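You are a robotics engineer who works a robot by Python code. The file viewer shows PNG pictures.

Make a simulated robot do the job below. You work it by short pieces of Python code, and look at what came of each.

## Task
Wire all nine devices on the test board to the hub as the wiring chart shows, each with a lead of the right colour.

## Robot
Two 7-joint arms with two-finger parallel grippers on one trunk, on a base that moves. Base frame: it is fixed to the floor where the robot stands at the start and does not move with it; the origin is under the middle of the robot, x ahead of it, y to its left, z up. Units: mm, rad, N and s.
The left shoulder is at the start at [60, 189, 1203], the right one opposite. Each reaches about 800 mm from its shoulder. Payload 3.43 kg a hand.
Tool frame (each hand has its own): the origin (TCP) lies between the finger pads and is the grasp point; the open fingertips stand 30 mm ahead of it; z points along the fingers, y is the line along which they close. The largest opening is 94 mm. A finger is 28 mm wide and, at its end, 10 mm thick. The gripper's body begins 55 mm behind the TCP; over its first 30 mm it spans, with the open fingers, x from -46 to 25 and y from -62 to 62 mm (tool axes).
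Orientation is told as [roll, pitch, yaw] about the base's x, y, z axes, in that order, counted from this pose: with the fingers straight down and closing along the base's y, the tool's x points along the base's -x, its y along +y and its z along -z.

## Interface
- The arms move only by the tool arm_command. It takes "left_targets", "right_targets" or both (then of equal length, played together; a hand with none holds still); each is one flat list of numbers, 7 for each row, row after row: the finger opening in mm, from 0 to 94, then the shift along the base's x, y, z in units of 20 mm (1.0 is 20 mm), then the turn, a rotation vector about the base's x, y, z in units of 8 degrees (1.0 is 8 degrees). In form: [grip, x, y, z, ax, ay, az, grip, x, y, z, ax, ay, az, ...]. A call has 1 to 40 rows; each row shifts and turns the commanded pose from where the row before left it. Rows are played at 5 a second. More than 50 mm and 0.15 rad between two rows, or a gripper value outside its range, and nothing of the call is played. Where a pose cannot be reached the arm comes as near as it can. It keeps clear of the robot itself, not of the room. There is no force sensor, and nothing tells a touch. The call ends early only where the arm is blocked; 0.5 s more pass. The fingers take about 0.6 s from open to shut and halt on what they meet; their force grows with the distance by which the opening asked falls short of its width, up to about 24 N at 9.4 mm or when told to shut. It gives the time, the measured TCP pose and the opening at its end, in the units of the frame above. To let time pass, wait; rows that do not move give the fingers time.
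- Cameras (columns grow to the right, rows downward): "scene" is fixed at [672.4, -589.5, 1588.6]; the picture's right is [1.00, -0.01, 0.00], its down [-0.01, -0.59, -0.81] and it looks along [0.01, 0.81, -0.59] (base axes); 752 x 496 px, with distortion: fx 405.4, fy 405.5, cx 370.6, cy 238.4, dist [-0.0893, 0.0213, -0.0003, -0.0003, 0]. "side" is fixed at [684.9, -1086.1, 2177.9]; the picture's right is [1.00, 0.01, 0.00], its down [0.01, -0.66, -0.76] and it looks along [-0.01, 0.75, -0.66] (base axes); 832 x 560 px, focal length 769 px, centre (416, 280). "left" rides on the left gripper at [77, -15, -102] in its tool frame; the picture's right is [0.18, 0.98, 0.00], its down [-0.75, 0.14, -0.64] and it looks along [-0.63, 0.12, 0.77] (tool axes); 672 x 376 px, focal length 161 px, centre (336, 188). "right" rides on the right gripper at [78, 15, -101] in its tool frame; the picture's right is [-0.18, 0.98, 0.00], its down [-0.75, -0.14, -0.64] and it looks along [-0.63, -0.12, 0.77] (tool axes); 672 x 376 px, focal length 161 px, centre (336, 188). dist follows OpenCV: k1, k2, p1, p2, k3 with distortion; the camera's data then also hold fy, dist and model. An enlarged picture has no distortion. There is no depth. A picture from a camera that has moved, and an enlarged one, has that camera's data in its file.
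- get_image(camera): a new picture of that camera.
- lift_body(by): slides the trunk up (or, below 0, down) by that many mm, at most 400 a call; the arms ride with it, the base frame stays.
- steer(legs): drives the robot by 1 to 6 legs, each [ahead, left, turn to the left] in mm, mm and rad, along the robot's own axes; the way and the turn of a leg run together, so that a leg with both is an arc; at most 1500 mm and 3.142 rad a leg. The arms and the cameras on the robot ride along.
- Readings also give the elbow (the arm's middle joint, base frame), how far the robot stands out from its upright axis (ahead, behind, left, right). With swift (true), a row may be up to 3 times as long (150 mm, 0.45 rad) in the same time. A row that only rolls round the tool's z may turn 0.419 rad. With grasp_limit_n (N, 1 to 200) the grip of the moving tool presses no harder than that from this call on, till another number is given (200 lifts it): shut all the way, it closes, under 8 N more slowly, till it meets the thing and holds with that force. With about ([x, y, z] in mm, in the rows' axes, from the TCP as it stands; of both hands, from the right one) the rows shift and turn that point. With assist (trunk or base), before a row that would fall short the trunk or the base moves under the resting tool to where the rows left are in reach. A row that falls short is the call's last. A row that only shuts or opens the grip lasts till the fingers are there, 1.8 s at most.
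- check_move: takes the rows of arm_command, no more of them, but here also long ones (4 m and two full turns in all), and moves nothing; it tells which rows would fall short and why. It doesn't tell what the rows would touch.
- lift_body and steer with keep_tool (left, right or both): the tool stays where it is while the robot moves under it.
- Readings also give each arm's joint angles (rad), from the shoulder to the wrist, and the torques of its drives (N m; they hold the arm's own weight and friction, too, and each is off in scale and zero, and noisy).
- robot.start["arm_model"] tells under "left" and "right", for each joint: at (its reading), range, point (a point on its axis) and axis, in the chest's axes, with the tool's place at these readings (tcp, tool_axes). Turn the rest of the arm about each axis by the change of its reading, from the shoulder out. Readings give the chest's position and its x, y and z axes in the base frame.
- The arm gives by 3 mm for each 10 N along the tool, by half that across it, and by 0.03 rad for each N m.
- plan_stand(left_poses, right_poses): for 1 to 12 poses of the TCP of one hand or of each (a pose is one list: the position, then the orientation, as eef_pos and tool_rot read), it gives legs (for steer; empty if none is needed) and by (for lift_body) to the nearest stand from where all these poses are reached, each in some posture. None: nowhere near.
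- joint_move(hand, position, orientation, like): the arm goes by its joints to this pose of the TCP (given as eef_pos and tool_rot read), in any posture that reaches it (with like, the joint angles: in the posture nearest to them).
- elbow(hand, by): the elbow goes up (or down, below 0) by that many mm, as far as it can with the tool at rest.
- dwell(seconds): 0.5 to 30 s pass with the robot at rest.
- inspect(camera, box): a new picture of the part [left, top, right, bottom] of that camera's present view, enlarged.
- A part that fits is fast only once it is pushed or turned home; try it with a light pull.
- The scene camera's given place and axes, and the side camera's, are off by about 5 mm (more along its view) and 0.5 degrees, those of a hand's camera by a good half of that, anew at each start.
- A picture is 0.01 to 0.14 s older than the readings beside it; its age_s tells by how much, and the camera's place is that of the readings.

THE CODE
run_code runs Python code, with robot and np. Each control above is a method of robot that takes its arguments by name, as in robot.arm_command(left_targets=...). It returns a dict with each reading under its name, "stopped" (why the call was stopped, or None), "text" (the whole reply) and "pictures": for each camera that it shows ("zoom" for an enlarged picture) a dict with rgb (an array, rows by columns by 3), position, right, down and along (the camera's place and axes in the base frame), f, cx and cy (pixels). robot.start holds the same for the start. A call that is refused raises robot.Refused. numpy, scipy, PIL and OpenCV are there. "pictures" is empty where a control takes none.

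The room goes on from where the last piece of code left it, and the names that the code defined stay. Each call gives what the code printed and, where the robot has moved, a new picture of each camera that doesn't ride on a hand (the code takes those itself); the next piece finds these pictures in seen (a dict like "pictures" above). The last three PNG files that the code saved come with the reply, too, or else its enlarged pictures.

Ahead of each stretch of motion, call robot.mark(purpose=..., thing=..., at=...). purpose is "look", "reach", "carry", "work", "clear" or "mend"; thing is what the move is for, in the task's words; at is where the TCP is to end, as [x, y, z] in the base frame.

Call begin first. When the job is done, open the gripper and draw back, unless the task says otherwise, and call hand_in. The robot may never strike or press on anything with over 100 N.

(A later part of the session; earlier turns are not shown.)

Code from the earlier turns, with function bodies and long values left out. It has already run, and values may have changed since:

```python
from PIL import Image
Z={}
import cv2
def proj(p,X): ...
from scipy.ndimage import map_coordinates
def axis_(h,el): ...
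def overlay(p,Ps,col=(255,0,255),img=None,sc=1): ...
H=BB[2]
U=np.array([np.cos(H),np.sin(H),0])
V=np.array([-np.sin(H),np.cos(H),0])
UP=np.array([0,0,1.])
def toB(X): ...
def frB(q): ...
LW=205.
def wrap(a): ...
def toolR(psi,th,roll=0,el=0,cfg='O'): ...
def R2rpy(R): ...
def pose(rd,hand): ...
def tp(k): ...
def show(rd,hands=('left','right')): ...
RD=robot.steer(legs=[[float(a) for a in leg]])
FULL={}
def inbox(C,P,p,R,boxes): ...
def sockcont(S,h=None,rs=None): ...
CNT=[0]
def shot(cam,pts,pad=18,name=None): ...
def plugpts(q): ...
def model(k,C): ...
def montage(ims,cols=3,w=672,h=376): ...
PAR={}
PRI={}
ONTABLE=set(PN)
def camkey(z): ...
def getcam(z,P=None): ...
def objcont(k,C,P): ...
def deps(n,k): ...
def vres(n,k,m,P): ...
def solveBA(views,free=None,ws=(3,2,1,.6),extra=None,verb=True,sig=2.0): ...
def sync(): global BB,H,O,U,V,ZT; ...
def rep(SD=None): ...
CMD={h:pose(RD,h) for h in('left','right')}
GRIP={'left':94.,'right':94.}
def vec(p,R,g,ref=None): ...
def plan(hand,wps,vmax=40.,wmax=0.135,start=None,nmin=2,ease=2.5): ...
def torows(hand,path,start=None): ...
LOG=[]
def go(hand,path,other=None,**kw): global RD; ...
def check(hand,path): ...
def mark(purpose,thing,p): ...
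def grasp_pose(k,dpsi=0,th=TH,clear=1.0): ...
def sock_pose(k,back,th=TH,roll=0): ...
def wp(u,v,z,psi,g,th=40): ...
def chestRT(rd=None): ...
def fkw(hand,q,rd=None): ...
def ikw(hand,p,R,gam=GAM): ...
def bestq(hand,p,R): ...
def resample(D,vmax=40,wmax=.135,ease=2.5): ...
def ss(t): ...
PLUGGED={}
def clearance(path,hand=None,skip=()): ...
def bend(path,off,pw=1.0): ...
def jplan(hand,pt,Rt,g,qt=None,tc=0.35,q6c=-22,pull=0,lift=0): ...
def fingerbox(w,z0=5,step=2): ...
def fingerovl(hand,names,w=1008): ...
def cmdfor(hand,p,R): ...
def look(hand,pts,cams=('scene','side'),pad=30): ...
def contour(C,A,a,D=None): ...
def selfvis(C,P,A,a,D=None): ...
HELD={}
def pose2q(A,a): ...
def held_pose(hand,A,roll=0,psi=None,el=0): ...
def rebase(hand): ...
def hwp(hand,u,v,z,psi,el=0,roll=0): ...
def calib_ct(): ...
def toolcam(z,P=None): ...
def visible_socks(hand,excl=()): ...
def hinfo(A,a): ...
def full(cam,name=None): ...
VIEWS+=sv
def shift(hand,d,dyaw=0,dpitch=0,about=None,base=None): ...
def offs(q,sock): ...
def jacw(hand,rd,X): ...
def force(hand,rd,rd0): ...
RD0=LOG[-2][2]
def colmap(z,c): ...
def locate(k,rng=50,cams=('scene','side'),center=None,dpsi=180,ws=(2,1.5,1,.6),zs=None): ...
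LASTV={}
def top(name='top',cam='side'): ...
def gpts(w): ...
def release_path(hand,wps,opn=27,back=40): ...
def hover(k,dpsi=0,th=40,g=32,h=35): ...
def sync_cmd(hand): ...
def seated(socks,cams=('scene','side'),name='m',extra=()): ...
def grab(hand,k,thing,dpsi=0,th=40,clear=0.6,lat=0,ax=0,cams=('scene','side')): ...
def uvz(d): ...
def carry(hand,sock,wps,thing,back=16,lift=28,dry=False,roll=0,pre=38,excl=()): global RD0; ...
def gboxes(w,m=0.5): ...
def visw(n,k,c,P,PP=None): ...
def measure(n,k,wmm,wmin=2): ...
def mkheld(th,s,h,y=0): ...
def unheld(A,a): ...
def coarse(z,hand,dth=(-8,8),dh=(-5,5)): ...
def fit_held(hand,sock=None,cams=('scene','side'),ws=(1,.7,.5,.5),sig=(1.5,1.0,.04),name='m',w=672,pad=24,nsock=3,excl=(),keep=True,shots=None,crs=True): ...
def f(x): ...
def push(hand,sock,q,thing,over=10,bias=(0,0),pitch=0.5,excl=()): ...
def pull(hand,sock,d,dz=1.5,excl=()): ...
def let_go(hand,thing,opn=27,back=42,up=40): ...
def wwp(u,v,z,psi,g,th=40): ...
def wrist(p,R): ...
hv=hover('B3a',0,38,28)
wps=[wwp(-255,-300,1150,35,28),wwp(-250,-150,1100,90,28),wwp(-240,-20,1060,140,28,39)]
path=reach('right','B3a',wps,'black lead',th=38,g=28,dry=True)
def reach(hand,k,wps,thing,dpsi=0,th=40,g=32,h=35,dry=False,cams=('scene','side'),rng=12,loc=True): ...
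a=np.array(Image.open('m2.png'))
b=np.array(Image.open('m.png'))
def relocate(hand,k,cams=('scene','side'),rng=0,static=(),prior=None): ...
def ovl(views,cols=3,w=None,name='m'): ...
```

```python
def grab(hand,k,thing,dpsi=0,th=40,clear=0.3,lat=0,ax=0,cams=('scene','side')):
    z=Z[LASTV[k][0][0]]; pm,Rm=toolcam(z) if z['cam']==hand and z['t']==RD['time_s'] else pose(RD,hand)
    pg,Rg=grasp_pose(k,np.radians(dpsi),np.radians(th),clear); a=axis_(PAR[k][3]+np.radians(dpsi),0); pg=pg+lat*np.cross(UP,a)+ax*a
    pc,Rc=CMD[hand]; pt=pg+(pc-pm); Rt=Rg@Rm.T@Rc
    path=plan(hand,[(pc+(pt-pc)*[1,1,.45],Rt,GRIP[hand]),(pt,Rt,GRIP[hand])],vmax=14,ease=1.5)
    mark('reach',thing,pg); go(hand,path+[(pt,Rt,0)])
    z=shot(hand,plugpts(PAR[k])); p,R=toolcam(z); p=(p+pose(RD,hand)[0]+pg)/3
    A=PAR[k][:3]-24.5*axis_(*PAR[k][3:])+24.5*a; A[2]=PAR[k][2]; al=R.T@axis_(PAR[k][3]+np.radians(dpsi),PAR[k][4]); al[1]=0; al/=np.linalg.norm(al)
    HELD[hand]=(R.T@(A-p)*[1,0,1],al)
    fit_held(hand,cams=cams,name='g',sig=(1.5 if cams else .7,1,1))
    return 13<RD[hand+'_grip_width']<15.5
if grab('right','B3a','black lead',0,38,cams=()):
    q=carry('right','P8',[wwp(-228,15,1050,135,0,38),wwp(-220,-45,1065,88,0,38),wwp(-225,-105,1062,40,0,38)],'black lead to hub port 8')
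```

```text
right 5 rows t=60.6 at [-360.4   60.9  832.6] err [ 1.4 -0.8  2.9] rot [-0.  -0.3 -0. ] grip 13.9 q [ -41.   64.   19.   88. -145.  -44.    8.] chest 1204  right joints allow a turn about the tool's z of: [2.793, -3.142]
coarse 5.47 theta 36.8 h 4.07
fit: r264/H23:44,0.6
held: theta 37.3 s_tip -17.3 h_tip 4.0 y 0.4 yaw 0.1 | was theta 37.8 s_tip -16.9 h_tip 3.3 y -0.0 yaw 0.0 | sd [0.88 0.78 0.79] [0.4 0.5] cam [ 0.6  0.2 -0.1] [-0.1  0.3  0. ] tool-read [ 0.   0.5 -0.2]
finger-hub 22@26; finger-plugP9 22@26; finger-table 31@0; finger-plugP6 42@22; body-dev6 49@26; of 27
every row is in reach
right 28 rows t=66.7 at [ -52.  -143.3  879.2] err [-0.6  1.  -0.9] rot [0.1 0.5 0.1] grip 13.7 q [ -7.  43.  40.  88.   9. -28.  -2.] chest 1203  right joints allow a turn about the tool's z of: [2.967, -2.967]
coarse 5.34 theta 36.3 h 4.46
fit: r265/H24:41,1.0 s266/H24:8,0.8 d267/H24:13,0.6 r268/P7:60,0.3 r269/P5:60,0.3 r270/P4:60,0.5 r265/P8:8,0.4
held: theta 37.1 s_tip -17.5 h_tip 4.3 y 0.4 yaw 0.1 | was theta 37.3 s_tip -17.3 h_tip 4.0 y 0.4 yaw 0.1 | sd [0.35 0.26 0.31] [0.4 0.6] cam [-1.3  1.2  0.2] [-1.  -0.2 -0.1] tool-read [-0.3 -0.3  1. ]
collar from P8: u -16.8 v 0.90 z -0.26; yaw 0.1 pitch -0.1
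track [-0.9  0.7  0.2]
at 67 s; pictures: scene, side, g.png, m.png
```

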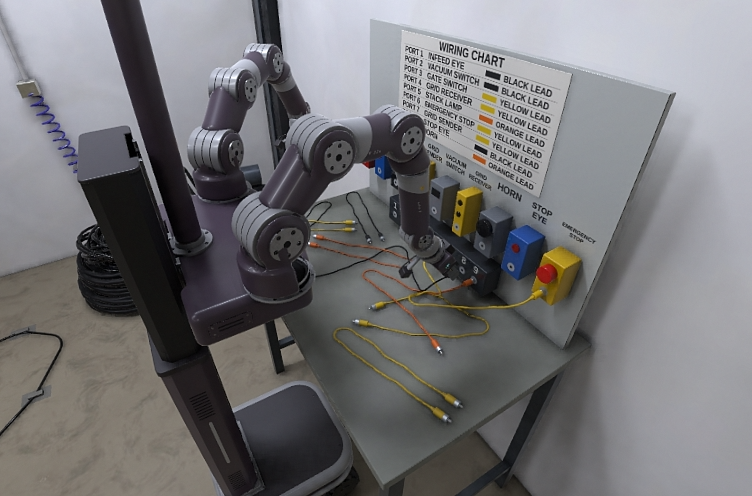

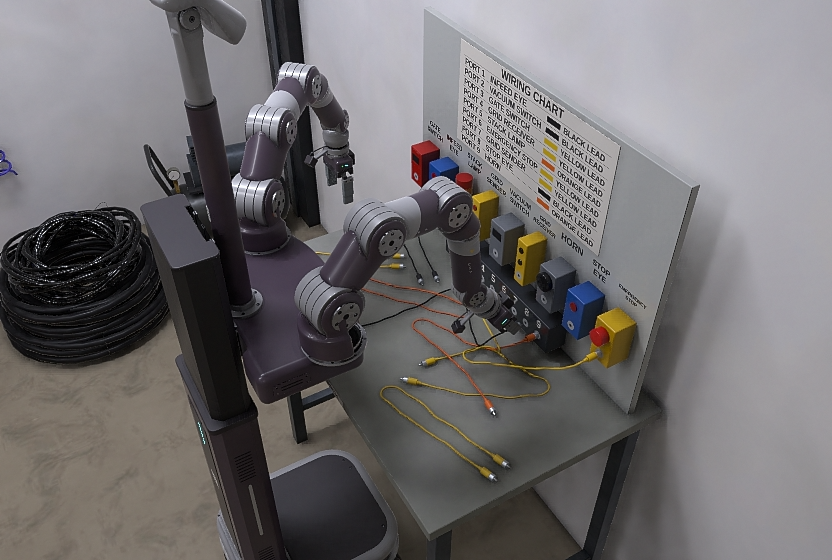

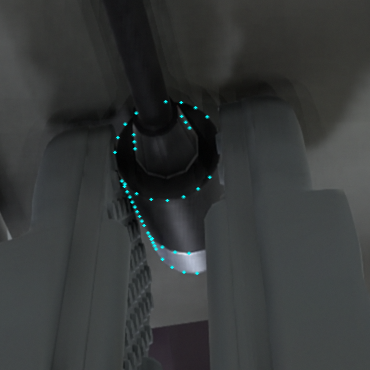

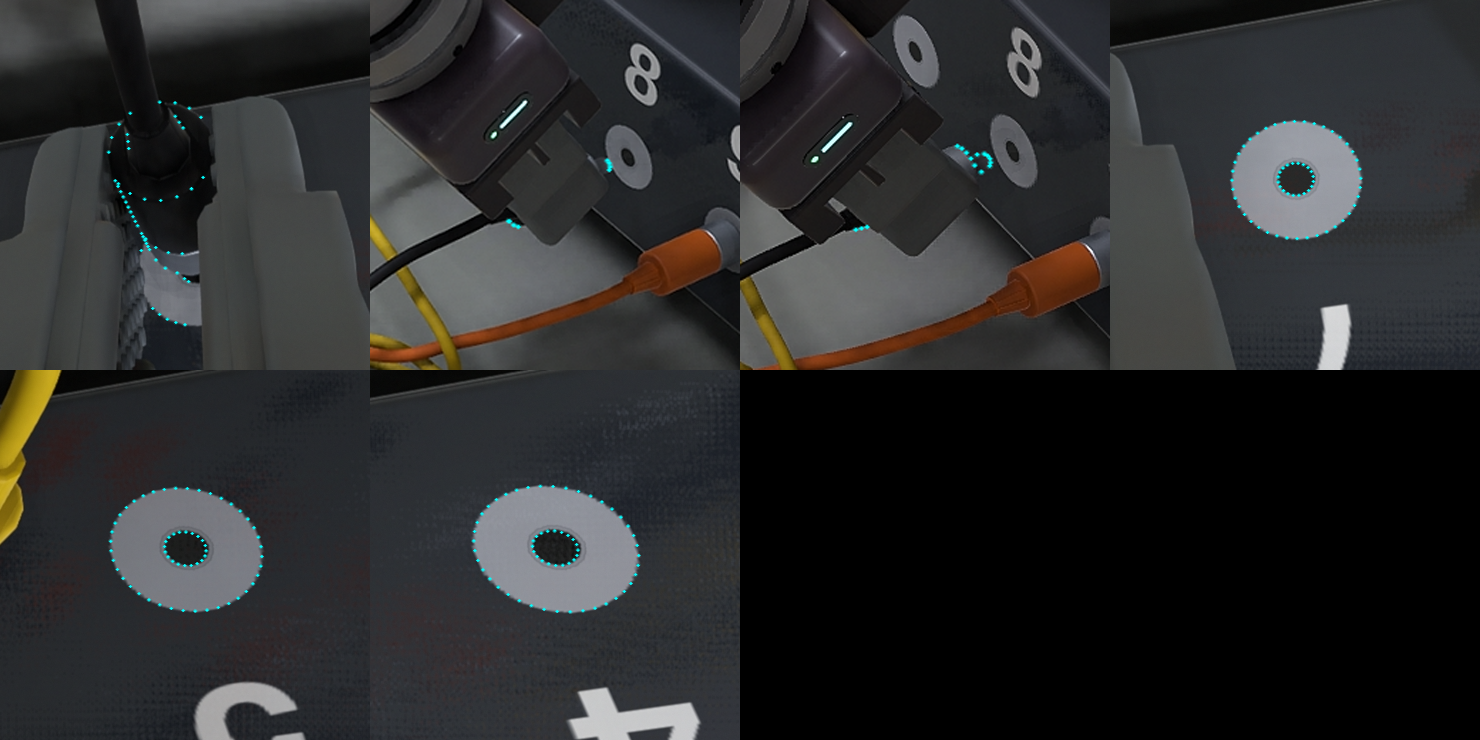

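```python
def push(hand,sock,q,thing,over=10,bias=(0,0),pitch=0.0,excl=(),upff=1.5):
    o=offs(q,sock); lat=-V*(o[1]-bias[0])-UP*(o[2]-bias[1]); dy=-wrap(q[3]-H); dp=np.radians(pitch)-q[4]
    mark('work',thing,HELD[hand+'_tool'][0]+lat-U*o[0])
    us=[min(o[0]+2,-13.5),-11,-7.5,-3.5,1,5,over-1.5,over]
    go(hand,[(*shift(hand,lat+U*(u-o[0])+UP*upff*np.clip((u+4)/(over+2),0,1),dy,dp,q[:3]+CMD[hand][0]-HELD[hand+'_tool'][0]),0) for u in us])
    F=force(hand,RD,RD0); print('force',F)
    return fit_held(hand,sock,sig=(1.0,.8,.03),excl=(sock,)+tuple(excl),name='p'),F
def plug_in(hand,sock,k,q,thing,over=10,up=40,**kw):
    q,F=push(hand,sock,q,thing+' into '+sock.replace('P','hub port ') if sock[0]=='P' else thing+' into the '+DEV[sock],over,**kw)
    if offs(q,sock)[0]<-1.7 or F[0]<14: print('NOT HOME?'); return False
    if not pull(hand,sock,over+3,excl=kw.get('excl',())): print('CAME OUT?'); return False
    PLUGGED[sock]=k; let_go(hand,thing,up=up); return True
DEV=dict(D1='gate switch',D2='infeed eye',D3='stack lamp',D4='grid sender',D5='vacuum switch',D6='grid receiver',D7='horn',D8='stop eye',D9='emergency stop')
def pull(hand,sock,d,dz=1.5,excl=()):
    r0=RD; go(hand,[(*shift(hand,(-U*d-UP*dz)*f),0) for f in(.4,.8,1)]); F=force(hand,RD,RD0); mv=uvz(np.array(RD[hand+'_eef_pos'])-r0[hand+'_eef_pos']); print('pull force',F,'hand moved',mv.round(1))
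    q=fit_held(hand,sock,sig=(1.0,.8,.03),excl=(sock,)+tuple(excl),cams=(),name='/tmp/x')
    return offs(q,sock)[0]>-2.2 and mv[0]>-1.8
for i in range(len(LOG)):
    h,c,rd=LOG[i]
    if rd['time_s'] in(10.3,27.2,43.9,60.6): print('grasp force',force('right',rd,LOG[i-1][2]))
if plug_in('right','P8','B3a',q,'black lead'):
    seated(['P8']); top()
```

```text
grasp force [-0.3  2.   2.3]
grasp force [ 2.9 -2.  -8.1]
grasp force [-2.5  0.1 -6.5]
grasp force [-0.  -1.1 -5.7]
right 8 rows t=68.9 at [ -33.9 -144.7  880.7] err [-9.2  0.4 -1.1] rot [-0.7  1.5  0.3] grip 13.8 q [ -6.  46.  37.  84.  10. -23.  -3.] chest 1203  right joints allow a turn about the tool's z of: [4.538, -2.967]
force [15.6 -4.5  3.9]
coarse 5.25 theta 38.1 h 4.26
fit: r271/H25:40,0.9 s272/H25:6,0.3 d273/H25:8,0.5 r274/P7:60,0.4 r275/D5:54,1.1 r276/P5:60,0.5 r271/P8:5,0.2
held: theta 38.2 s_tip -17.5 h_tip 4.1 y 0.5 yaw 0.2 | was theta 37.1 s_tip -17.5 h_tip 4.3 y 0.4 yaw 0.1 | sd [0.46 0.28 0.41] [0.5 0.7] cam [-1.7 -0.2  0.4] [ 0.7 -0.3  1. ] tool-read [-0.5 -0.   0.3]
collar from P8: u 0.4 v -0.32 z -0.52; yaw 0.2 pitch -2.5
right 3 rows t=69.6 at [ -34.5 -144.5  880.2] err [ 3.2  0.6 -0.1] rot [-0.   0.2  0.1] grip 13.8 q [ -7.  45.  38.  85.   9. -26.  -3.] chest 1204  right joints allow a turn about the tool's z of: [3.84, -2.967]
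pull force [-3.2 -2.4  1.4] hand moved [-0.6  0.2 -0.5]
coarse 4.76 theta 38.2 h 4.13
fit: r277/H26:40,1.0 r278/P7:60,0.4 r279/D5:51,0.5 r280/P5:60,0.6 r277/P8:5,0.2
held: theta 38.3 s_tip -17.8 h_tip 4.2 y 0.5 yaw 0.3 | was theta 38.2 s_tip -17.5 h_tip 4.1 y 0.5 yaw 0.2 | sd [0.67 0.38 0.42] [0.5 0.8] cam [-1.3  1.3  0.4] [ 1.4  0.7 -0.1] tool-read [-0.7 -0.2 -0.2]
collar from P8: u 0.7 v -0.26 z -0.69; yaw 0.2 pitch -1.1
right 4 rows t=71.1 at [ -69.9 -146.8  907.7] err [-0.1 -1.6  0.4] rot [0.  0.2 0.2] grip 26.7 q [ -7.  36.  41.  95.   9. -29.  -2.] chest 1204  right joints allow a turn about the tool's z of: [2.967, -2.967]
fit: s281/S_P8:43,0.6 d282/S_P8:47,0.4
P8 collar offset [-0.1 -0.1 -0.1] yaw,pitch [ 0.2 -0.4]
at 71 s; pictures: scene, side, x.png, m.png, top.png
```

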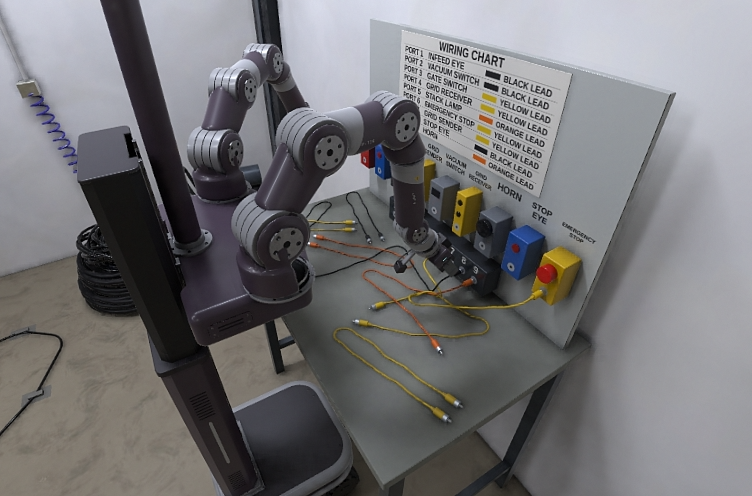

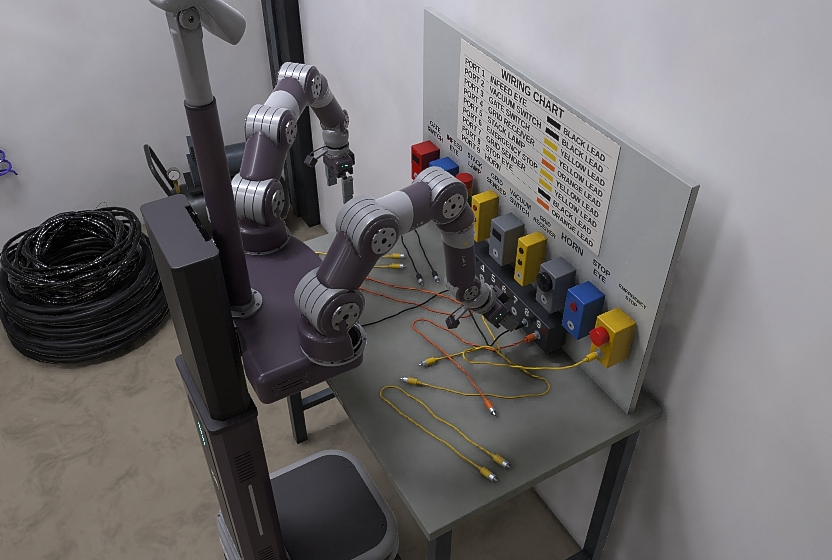

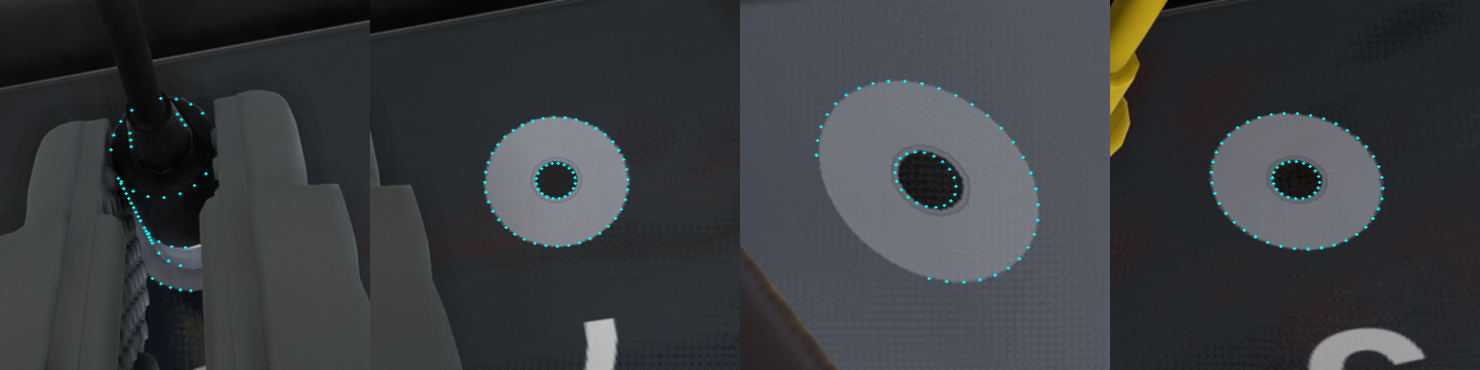

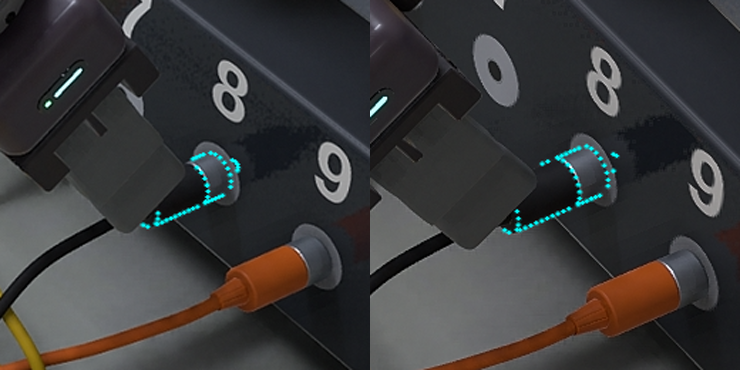

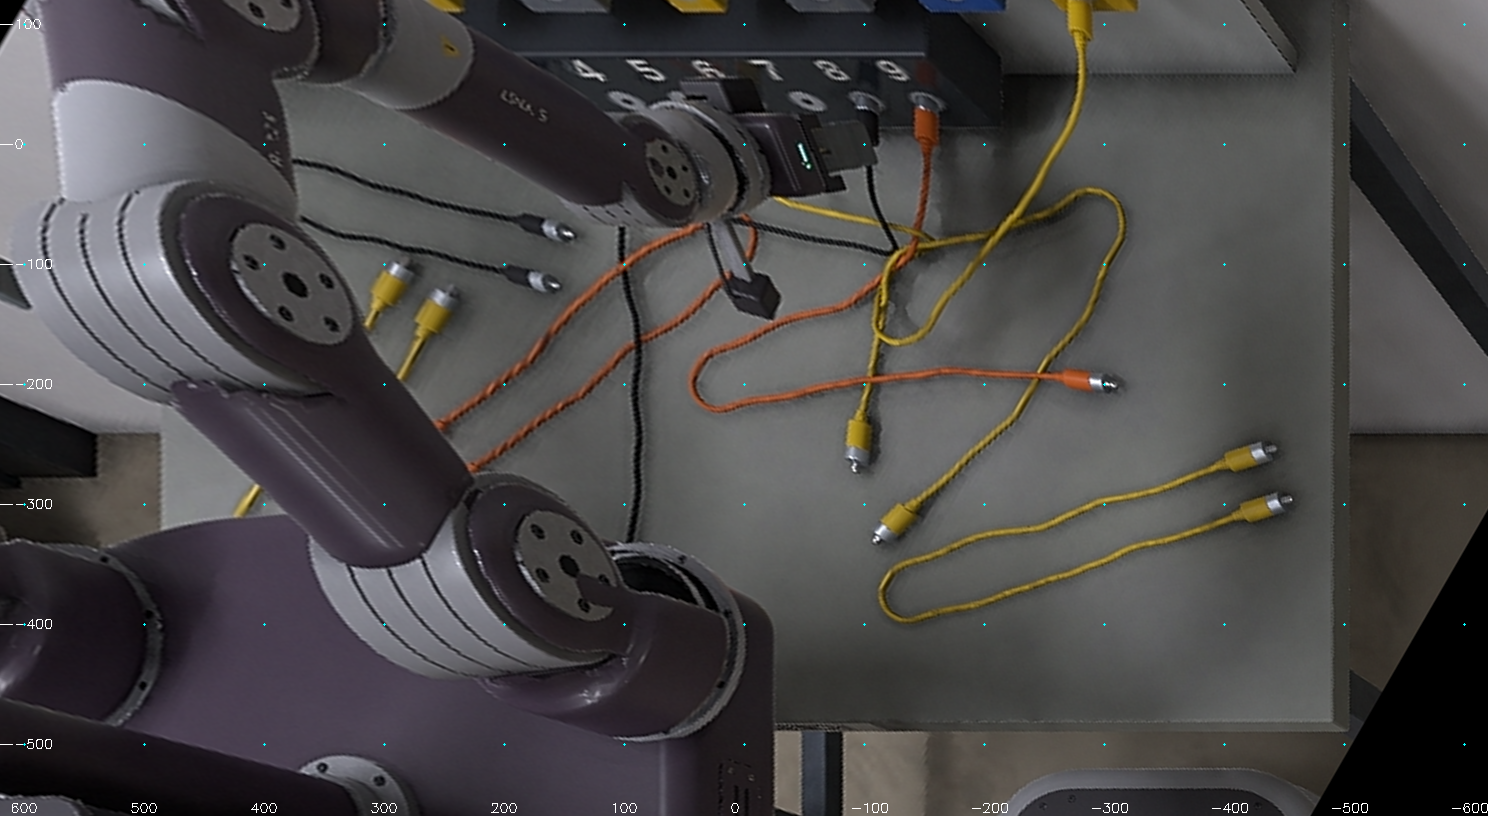

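```python
grab.__defaults__=(0,40,2.0,0,0,('scene','side')); push.__defaults__=(10,(0,0),0.0,(),0.8)
_ovl=ovl
def ovl(views,cols=3,w=None,name='m'):
    if name: _ovl(views,cols,w,name)
def pull(hand,sock,d,dz=0.8,excl=()):
    r0=RD; go(hand,[(*shift(hand,(-U*d-UP*dz)*f),0) for f in(.4,.8,1)]); F=force(hand,RD,RD0); mv=uvz(np.array(RD[hand+'_eef_pos'])-r0[hand+'_eef_pos']); print('pull force',F,'hand moved',mv.round(1))
    q=fit_held(hand,sock,sig=(1.0,.8,.03),excl=(sock,)+tuple(excl),cams=(),name=None)
    return offs(q,sock)[0]>-2.2 and mv[0]>-1.8
locate('O2a',12,dpsi=20)
reach('right','O2a',[wp(-125,-215,925,-42,30,37)],'orange lead',th=37,g=30)
```

```text
fit: 
O2a score 19.7 [-201.1 -302.3  804.4] [-98.  -0.] moved 2.2
finger-table 4@15; finger-plugP8 31@0; finger-plugP9 34@0; finger-hub 46@0; body-table 48@15; of 16
every row is in reach
right 16 rows t=74.6 at [-195.4 -270.3  866.3] err [ 1.  -1.2  0.9] rot [ 0.  -0.2 -0.2] grip 30.4 q [ -6.  53.  26.  97. 110. -38.  -7.] chest 1204  right joints allow a turn about the tool's z of: [3.491, -2.967]
fit: 
O2a score 17.8 [-201.2 -302.9  804.4] [-98.4  -0.4] moved 0.6
fit: r287/O2a_189:66,0.5 s288/O2a_189:75,0.2 d289/O2a_189:76,0.2
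 -> O2a [-201.6 -305.8  804.4] [-98.1  -0.5] vs before [-0.5 -3.5 -0. ] cam [-0.6 -0.3 -0.5] track [ 0.2 -1.6  0.9]
at 75 s; pictures: scene, side, m.png
```

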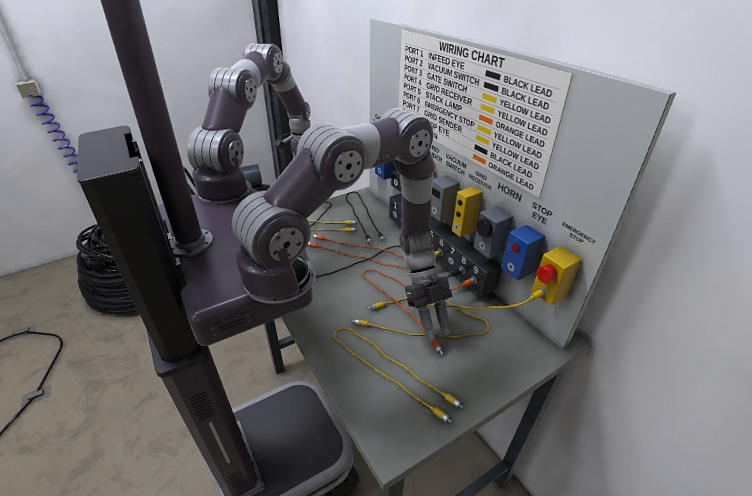

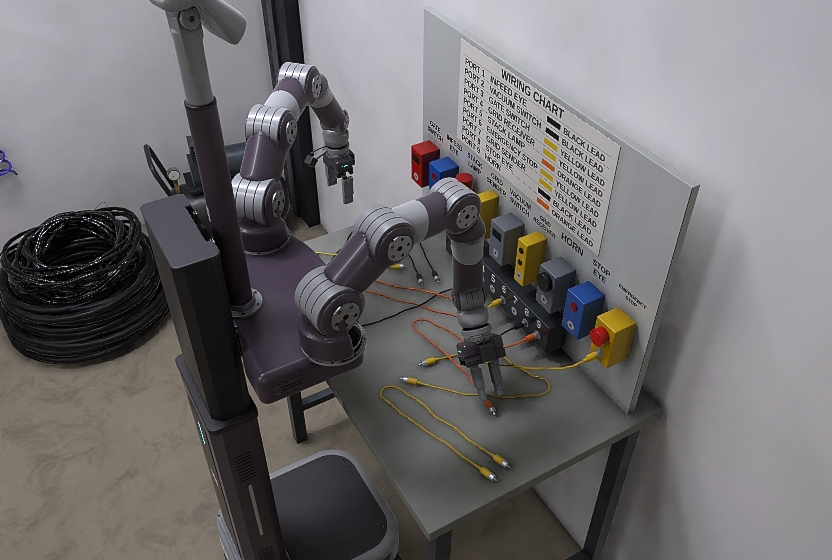

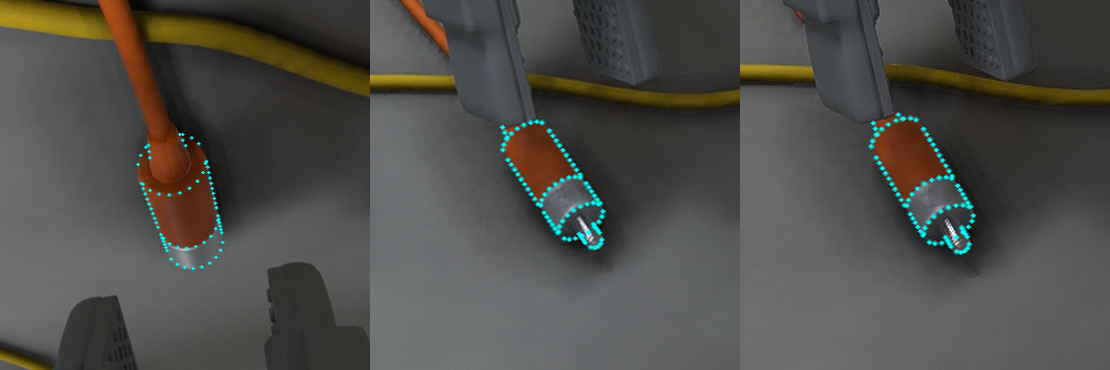

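```python
locate.__defaults__=(50,('scene','side'),None,180,(4,3,2,1,.6),None)
if grab('right','O2a','orange lead',0,37):
    q=carry('right','D7',[hwp('right',-160,-275,905,-55),hwp('right',-95,-215,960,-15)],'orange lead to the horn')
```

```text
right 5 rows t=76.2 at [-197.7 -272.   832.6] err [-0.6 -1.   2.1] rot [-0.1 -0.2  0. ] grip 13.7 q [ -6.  58.  27.  92. 107. -38.  -3.] chest 1204  right joints allow a turn about the tool's z of: [3.491, -2.967]
coarse 5.24 theta 35.6 h 4.42
fit: r291/H27:29,0.8 s292/H27:48,0.3 d293/H27:52,0.4
held: theta 36.1 s_tip -16.3 h_tip 4.6 y -0.4 yaw -0.4 | was theta 37.6 s_tip -16.1 h_tip 3.4 y 0.0 yaw 0.0 | sd [0.16 0.48 0.59] [0.4 0.6] cam [-0.7  0.3  0.5] [-0.1 -0.7 -0.2] tool-read [-0.9  0.7 -0.8]
finger-dev7 18@15; finger-horn 20@15; finger-table 32@0; body-horn 46@15; body-dev7 48@15; of 16
every row is in reach
right 17 rows t=80.1 at [ -51.  -195.8 1001.5] err [-1.   0.1  1.4] rot [-0.1  0.2 -0.2] grip 13.6 q [  2.  22.  36.  99.  -5. -14.   3.] chest 1204  right joints allow a turn about the tool's z of: [2.967, -5.76]
coarse 4.69 theta 36.1 h 4.60
fit: r294/H28:39,0.7 s295/H28:12,0.5 d296/H28:9,0.6 r297/D6:60,0.2 r298/D8:60,0.4 r299/D5:60,0.7 r294/D7:8,0.4
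held: theta 36.6 s_tip -16.5 h_tip 4.3 y 0.2 yaw -0.6 | was theta 36.1 s_tip -16.3 h_tip 4.6 y -0.4 yaw -0.4 | sd [0.35 0.24 0.37] [0.4 0.7] cam [-0.8  0.6 -0.2] [-0.1  0.5 -1.4] tool-read [-0.6 -0.8  0.3]
collar from D7: u -17.5 v -0.23 z 1.74; yaw -0.4 pitch -0.6
track [-1.6 -0.6  1.7]
at 80 s; pictures: scene, side, g.png, m.png
```

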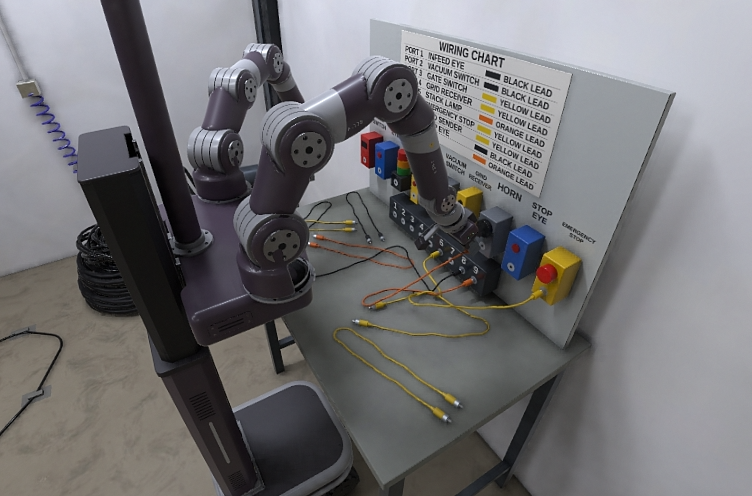

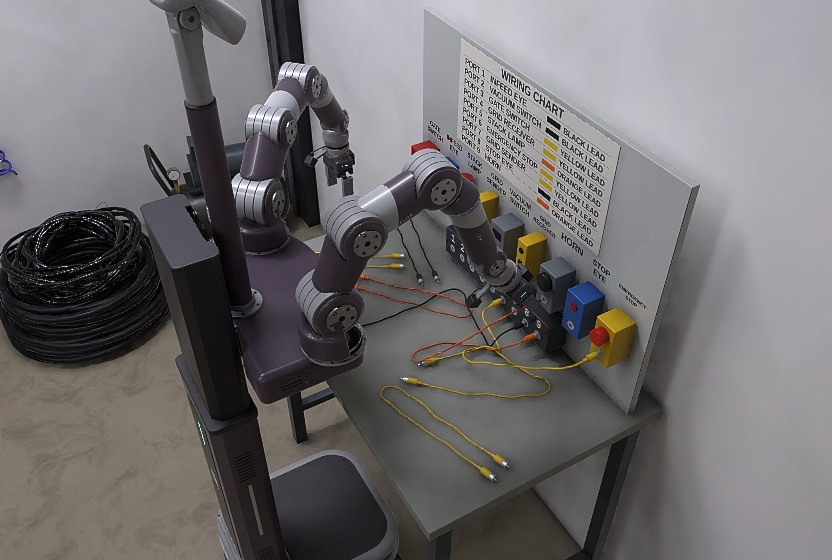

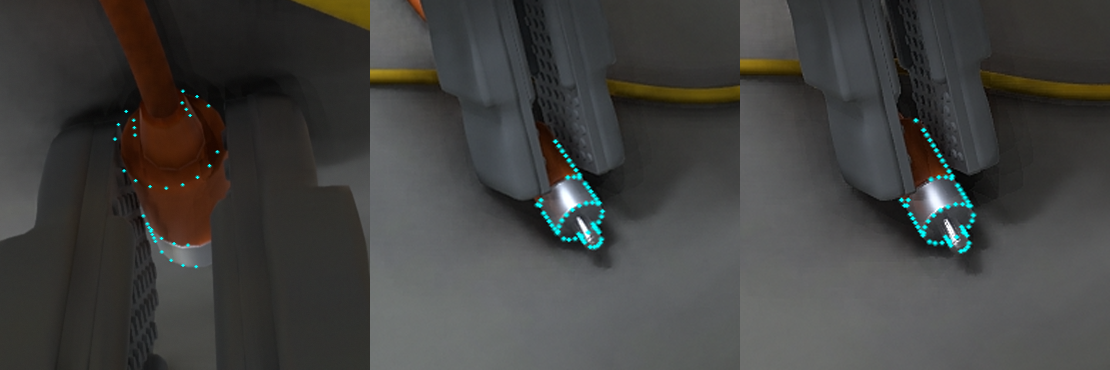

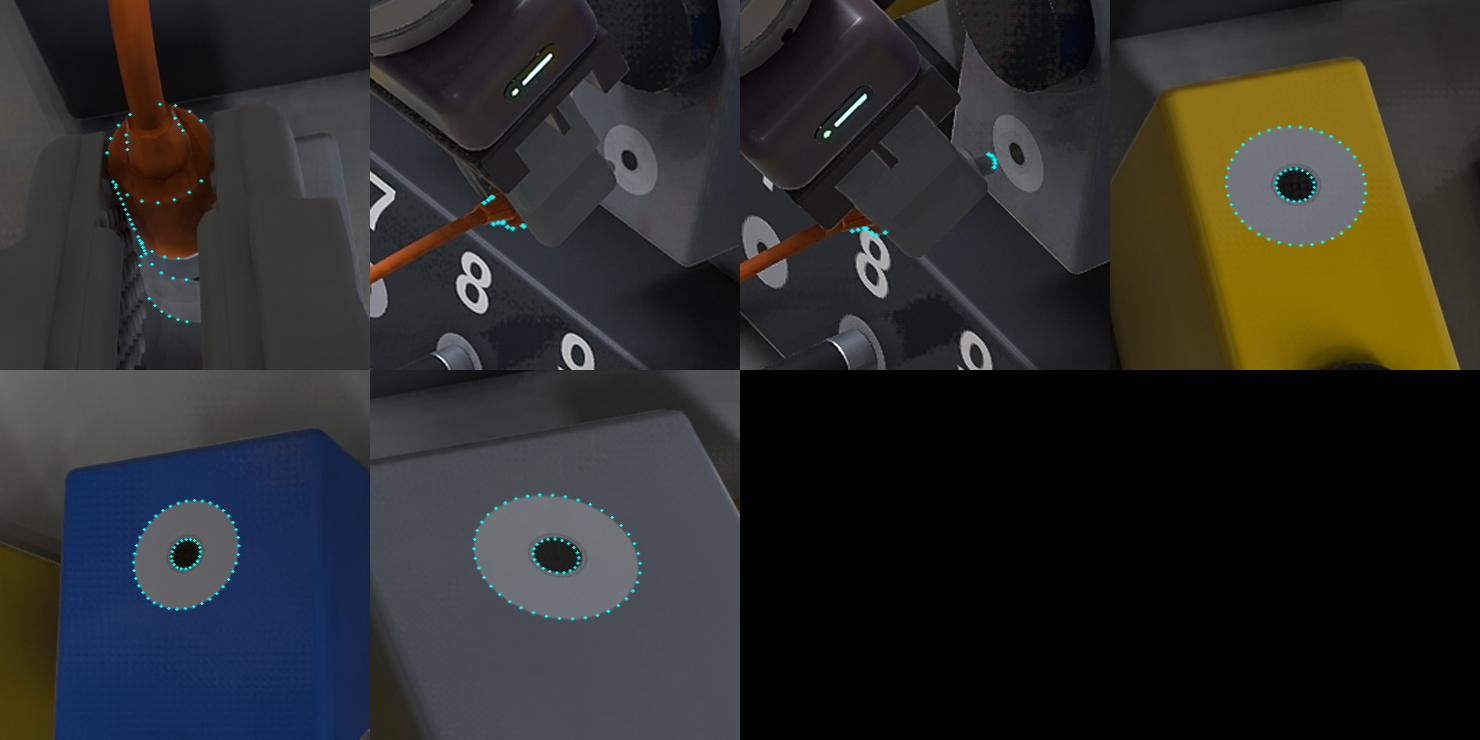

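```python
def view(box_uv,cam='scene',name='v',z=(800,900),sc=1.8):
    (u0,u1),(v0,v1)=box_uv; zz=shot(cam,frB(np.array([[u,v,h] for u in(u0,u1) for v in(v0,v1) for h in z],float)),pad=3)
    Image.fromarray(cv2.resize(zz['rgb'],None,fx=sc,fy=sc,interpolation=cv2.INTER_CUBIC)).save(name+'.png'); return zz
if plug_in('right','D7','O2a',q,'orange lead',over=10.5,bias=(0,0.3)):
    seated(['D7']); view(((-340,-40),(-300,30)),z=(800,)); top()
```

```text
right 8 rows t=81.9 at [ -32.5 -195.7  999.2] err [-10.2   0.2   0.1] rot [-0.5  1.3 -0.1] grip 13.8 q [  2.  27.  33.  95.  -8. -10.   7.] chest 1203  right joints allow a turn about the tool's z of: [2.793, -5.76]
force [14.1  0.9  3.5]
coarse 5.27 theta 36.6 h 4.32
fit: r300/H29:42,0.4 s301/H29:12,0.6 d302/H29:6,1.2 r303/D6:60,0.4 r304/D8:60,0.4 r305/D5:60,0.8 r300/D7:4,0.1
held: theta 36.0 s_tip -16.5 h_tip 4.2 y 0.1 yaw -0.5 | was theta 36.6 s_tip -16.5 h_tip 4.3 y 0.2 yaw -0.6 | sd [0.43 0.24 0.31] [0.3 0.5] cam [-1.6  1.4  0.8] [-0.5  1.7 -0.3] tool-read [-0.9 -0.8  0.8]
collar from D7: u 0.3 v 0.06 z -0.08; yaw 0.2 pitch -0.6
right 3 rows t=82.7 at [ -34.1 -196.5  998.7] err [ 1.6 -0.6  0.4] rot [ 0.1  0.4 -0. ] grip 13.8 q [  2.  25.  35.  96.  -8. -13.   6.] chest 1203  right joints allow a turn about the tool's z of: [2.793, -5.76]
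pull force [-6.  -0.8  4.7] hand moved [-1.6 -0.8 -0.5]
coarse 5.31 theta 35.0 h 4.50
fit: r306/H30:43,0.3 r307/D6:60,0.3 r308/D8:60,0.4 r309/D5:60,0.8 r306/D7:5,0.2
held: theta 35.3 s_tip -16.8 h_tip 4.5 y 0.1 yaw -0.4 | was theta 36.0 s_tip -16.5 h_tip 4.2 y 0.1 yaw -0.5 | sd [0.59 0.3  0.34] [0.3 0.6] cam [-0.8 -0.1  0.6] [ 0.1 -0.  -0.8] tool-read [ 0.2 -0.3  0.5]
collar from D7: u 0.8 v -0.06 z -0.20; yaw 0.4 pitch 1.3
right 4 rows t=84.4 at [ -68.8 -197.  1024.1] err [-0.8 -1.1 -1.2] rot [0.2 0.2 0. ] grip 26.8 q [  2.  17.  36. 105.  -8. -14.   5.] chest 1203  right joints allow a turn about the tool's z of: [2.793, -5.76]
fit: s310/S_D7:38,0.4 d311/S_D7:45,0.4
D7 collar offset [ 0. -0. -0.] yaw,pitch [0.8 0.5]
at 84 s; pictures: scene, side, m.png, v.png, top.png
```

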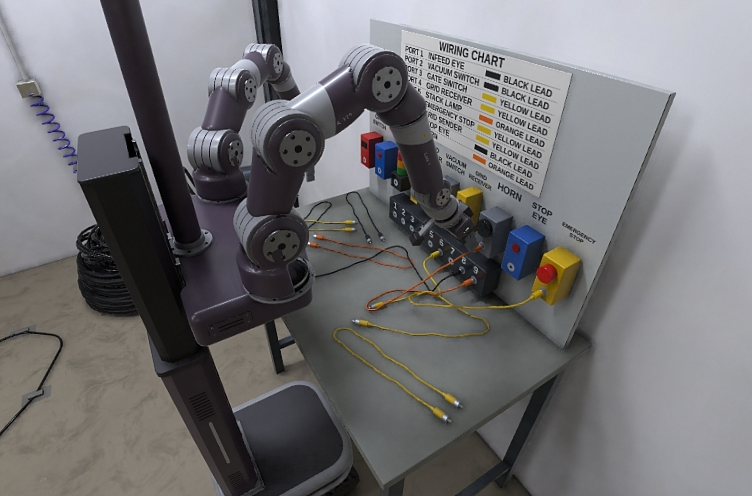

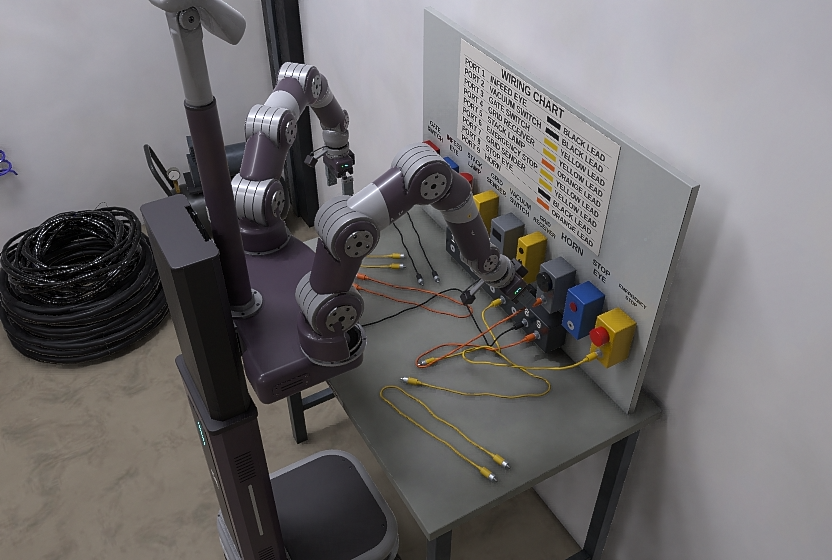

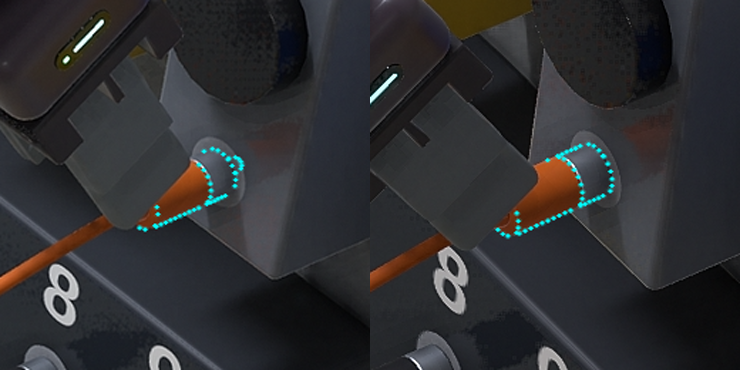

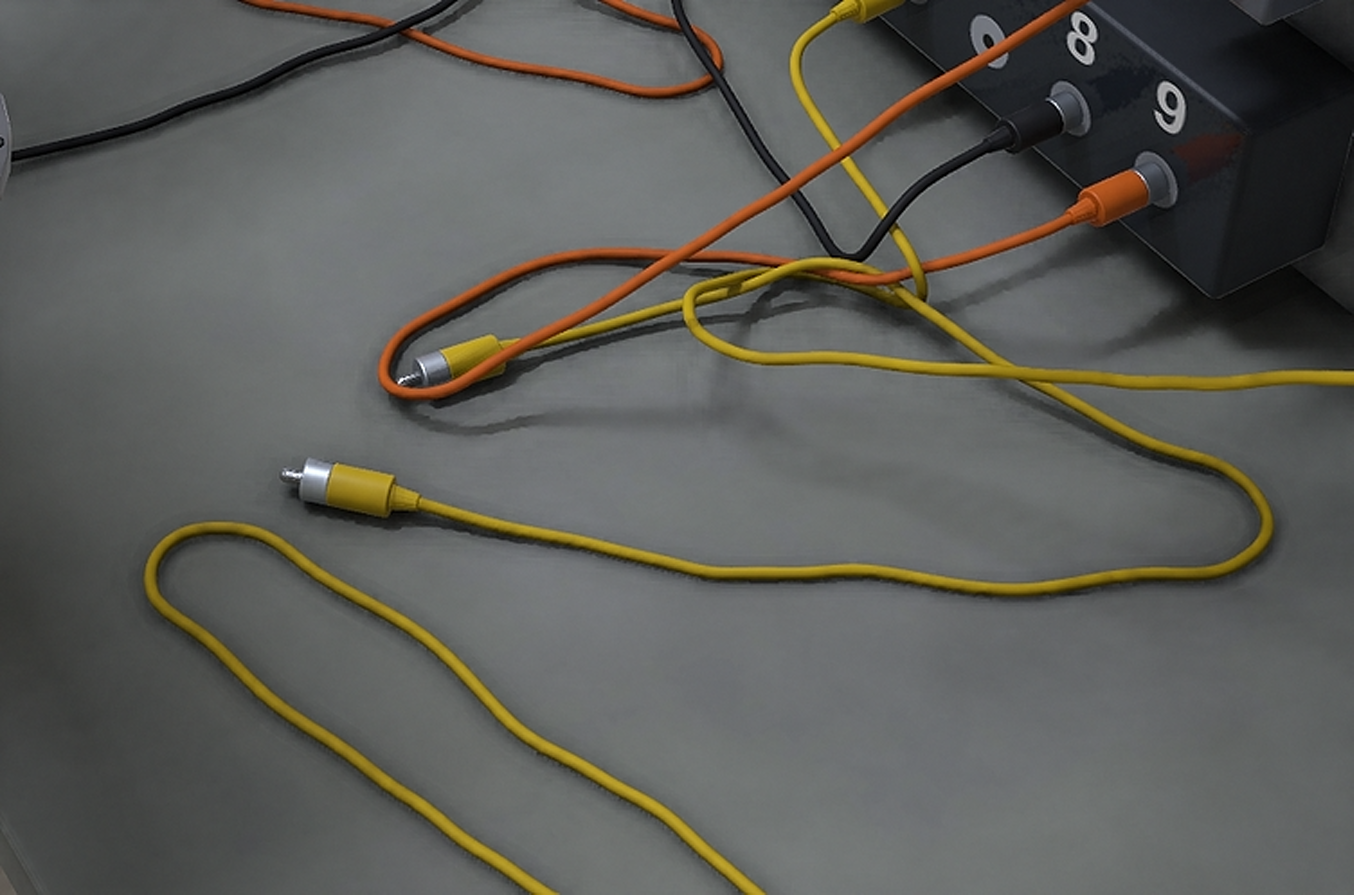

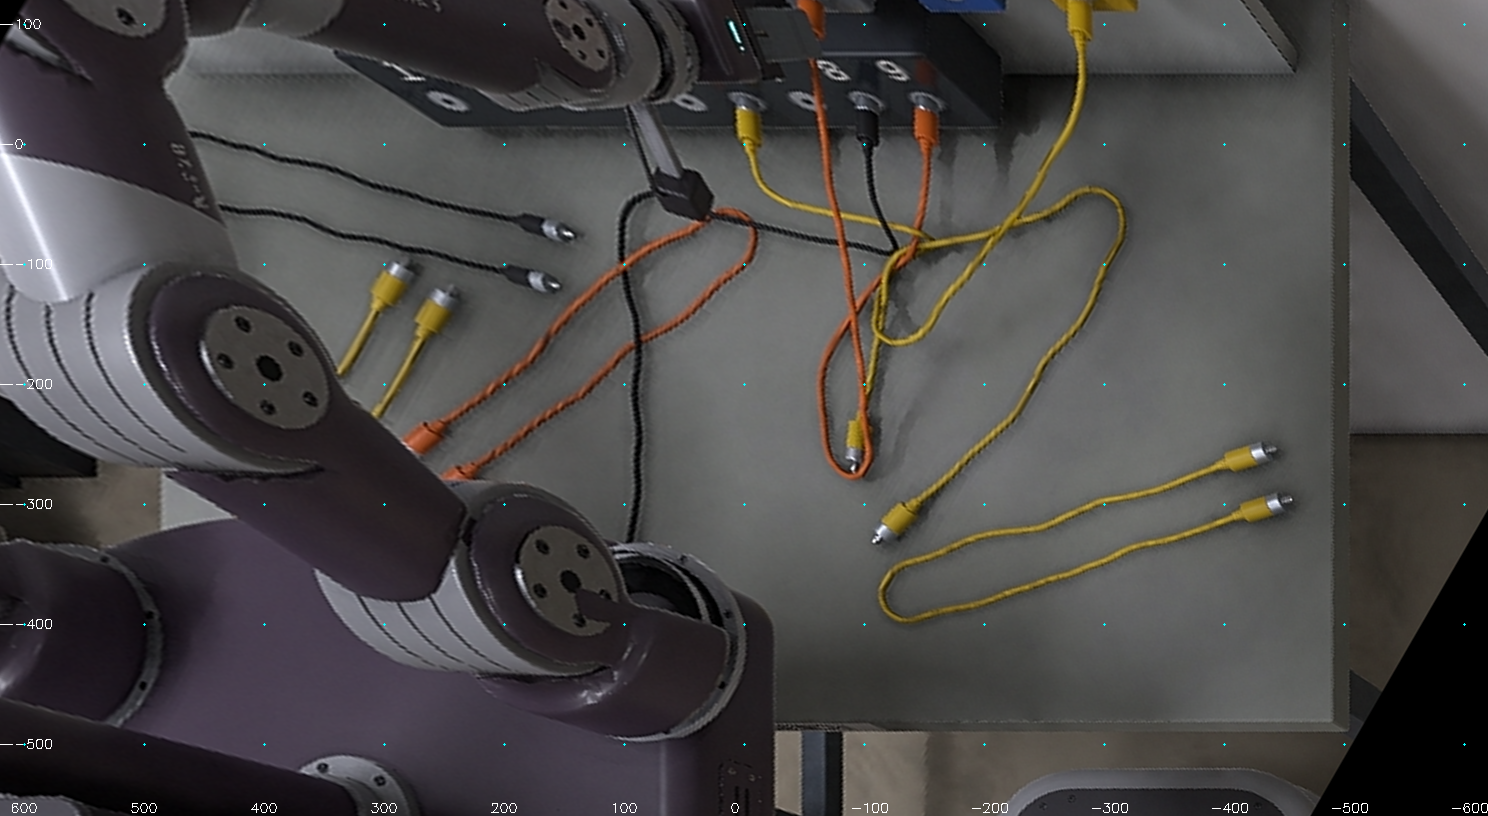

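```python
from scipy import ndimage as ndi
def cables(ur,vr,cols='OY',zr=(798,985),step=2.5,cams=('scene','side')):
    cs=frB(np.array([[u,v,h] for u in ur for v in vr for h in zr],float)); zs=[shot(c,cs,pad=3) for c in cams]
    G=np.stack(np.meshgrid(np.arange(*ur,step),np.arange(*vr,step),np.arange(*zr,step),indexing='ij'),-1); X=frB(G.reshape(-1,3)); out={}
    uvs=[proj(getcam(z),X) for z in zs]
    for c in cols:
        ok=np.ones(len(X),bool)
        for z,uv in zip(zs,uvs):
            m=colmap(z,c)>0.5; d=ndi.distance_transform_edt(m); ridge=(d>=ndi.maximum_filter(d,5)-0.9)&m
            ok&=map_coordinates(ndi.binary_dilation(ridge).astype(np.float32),uv.T[::-1],order=0)>0.5
        out[c]=G.reshape(-1,3)[ok]
    return out,zs
def plot3(cb,ur,vr,extra=(),name='c',s=2.0):
    W=int((vr[1]-vr[0])*s); Hh=int((ur[1]-ur[0])*s); im=np.full((Hh,W+int(220*s),3),235,np.uint8)
    for g in range(-500,501,50):
        if ur[0]<=g<=ur[1]: y=int((ur[1]-g)*s); cv2.line(im,(0,y),(im.shape[1],y),(205,205,205)); cv2.putText(im,str(g),(2,y-2),0,.4,(0,0,0))
        if vr[0]<=g<=vr[1]: x=int((vr[1]-g)*s); cv2.line(im,(x,0),(x,Hh),(205,205,205)); cv2.putText(im,str(g),(x+2,Hh-3),0,.4,(0,0,0))
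    for h in(800,850,900,950,1000): x=W+int((h-790)*s); cv2.line(im,(x,0),(x,Hh),(205,205,205)); cv2.putText(im,str(h),(x+2,Hh-3),0,.4,(0,0,0))
    col={'O':(240,90,20),'Y':(200,170,0),'B':(20,20,20)}
    for P,cc in [(cb[c],col[c]) for c in cb]+[(e,(0,90,255)) for e in extra]:
        for u,v,h in P:
            y=int((ur[1]-u)*s); cv2.circle(im,(int((vr[1]-v)*s),y),1,cc,-1); cv2.circle(im,(W+int((h-790)*s),y),1,cc,-1)
    Image.fromarray(im).save(name+'.png')
locate('Y2b',10,dpsi=20); locate('Y2a',10,dpsi=20)
cb,zs=cables((-350,-30),(-330,20))
def gcloud(p,R,g): return toB(np.vstack(gpts(g))@R.T+p)
pg,Rg=grasp_pose('Y2b',np.radians(5),np.radians(26))
plot3(cb,(-350,-10),(-330,60),extra=[gcloud(pg,Rg,24)])
```

```text
fit: 
Y2b score 16.7 [-267.   -97.7  804.4] [172.3  -0.5] moved 1.6
fit: 
Y2a score 19.3 [-327.7 -119.   804.4] [133.8  -0. ] moved 3.1
at 84 s; pictures: c.png
```

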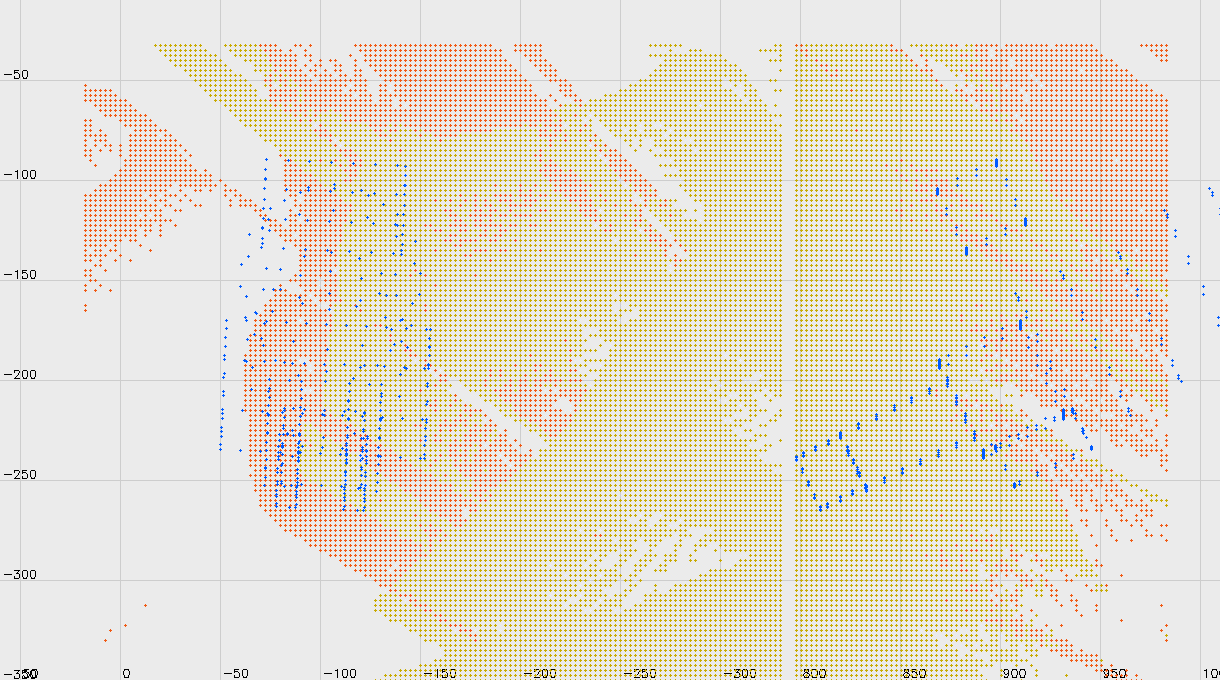

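```python
full('left'); full('right')
zl=shot('left',frB(np.array([[u,v,h] for u in(-330,-60) for v in(-200,-50) for h in(800,950)],float)),pad=3)
zd=shot('side',frB(np.array([[u,v,h] for u in(-300,-120) for v in(-170,-60) for h in(800,)],float)),pad=3)
zs_=shot('scene',frB(np.array([[u,v,h] for u in(-300,-120) for v in(-170,-60) for h in(800,)],float)),pad=3)
Image.fromarray(montage([zl['rgb'],FULL['right']['rgb'][::-1,::-1],zs_['rgb'],zd['rgb']],2,752)).save('m.png')
```

```text
at 84 s; pictures: m.png
```

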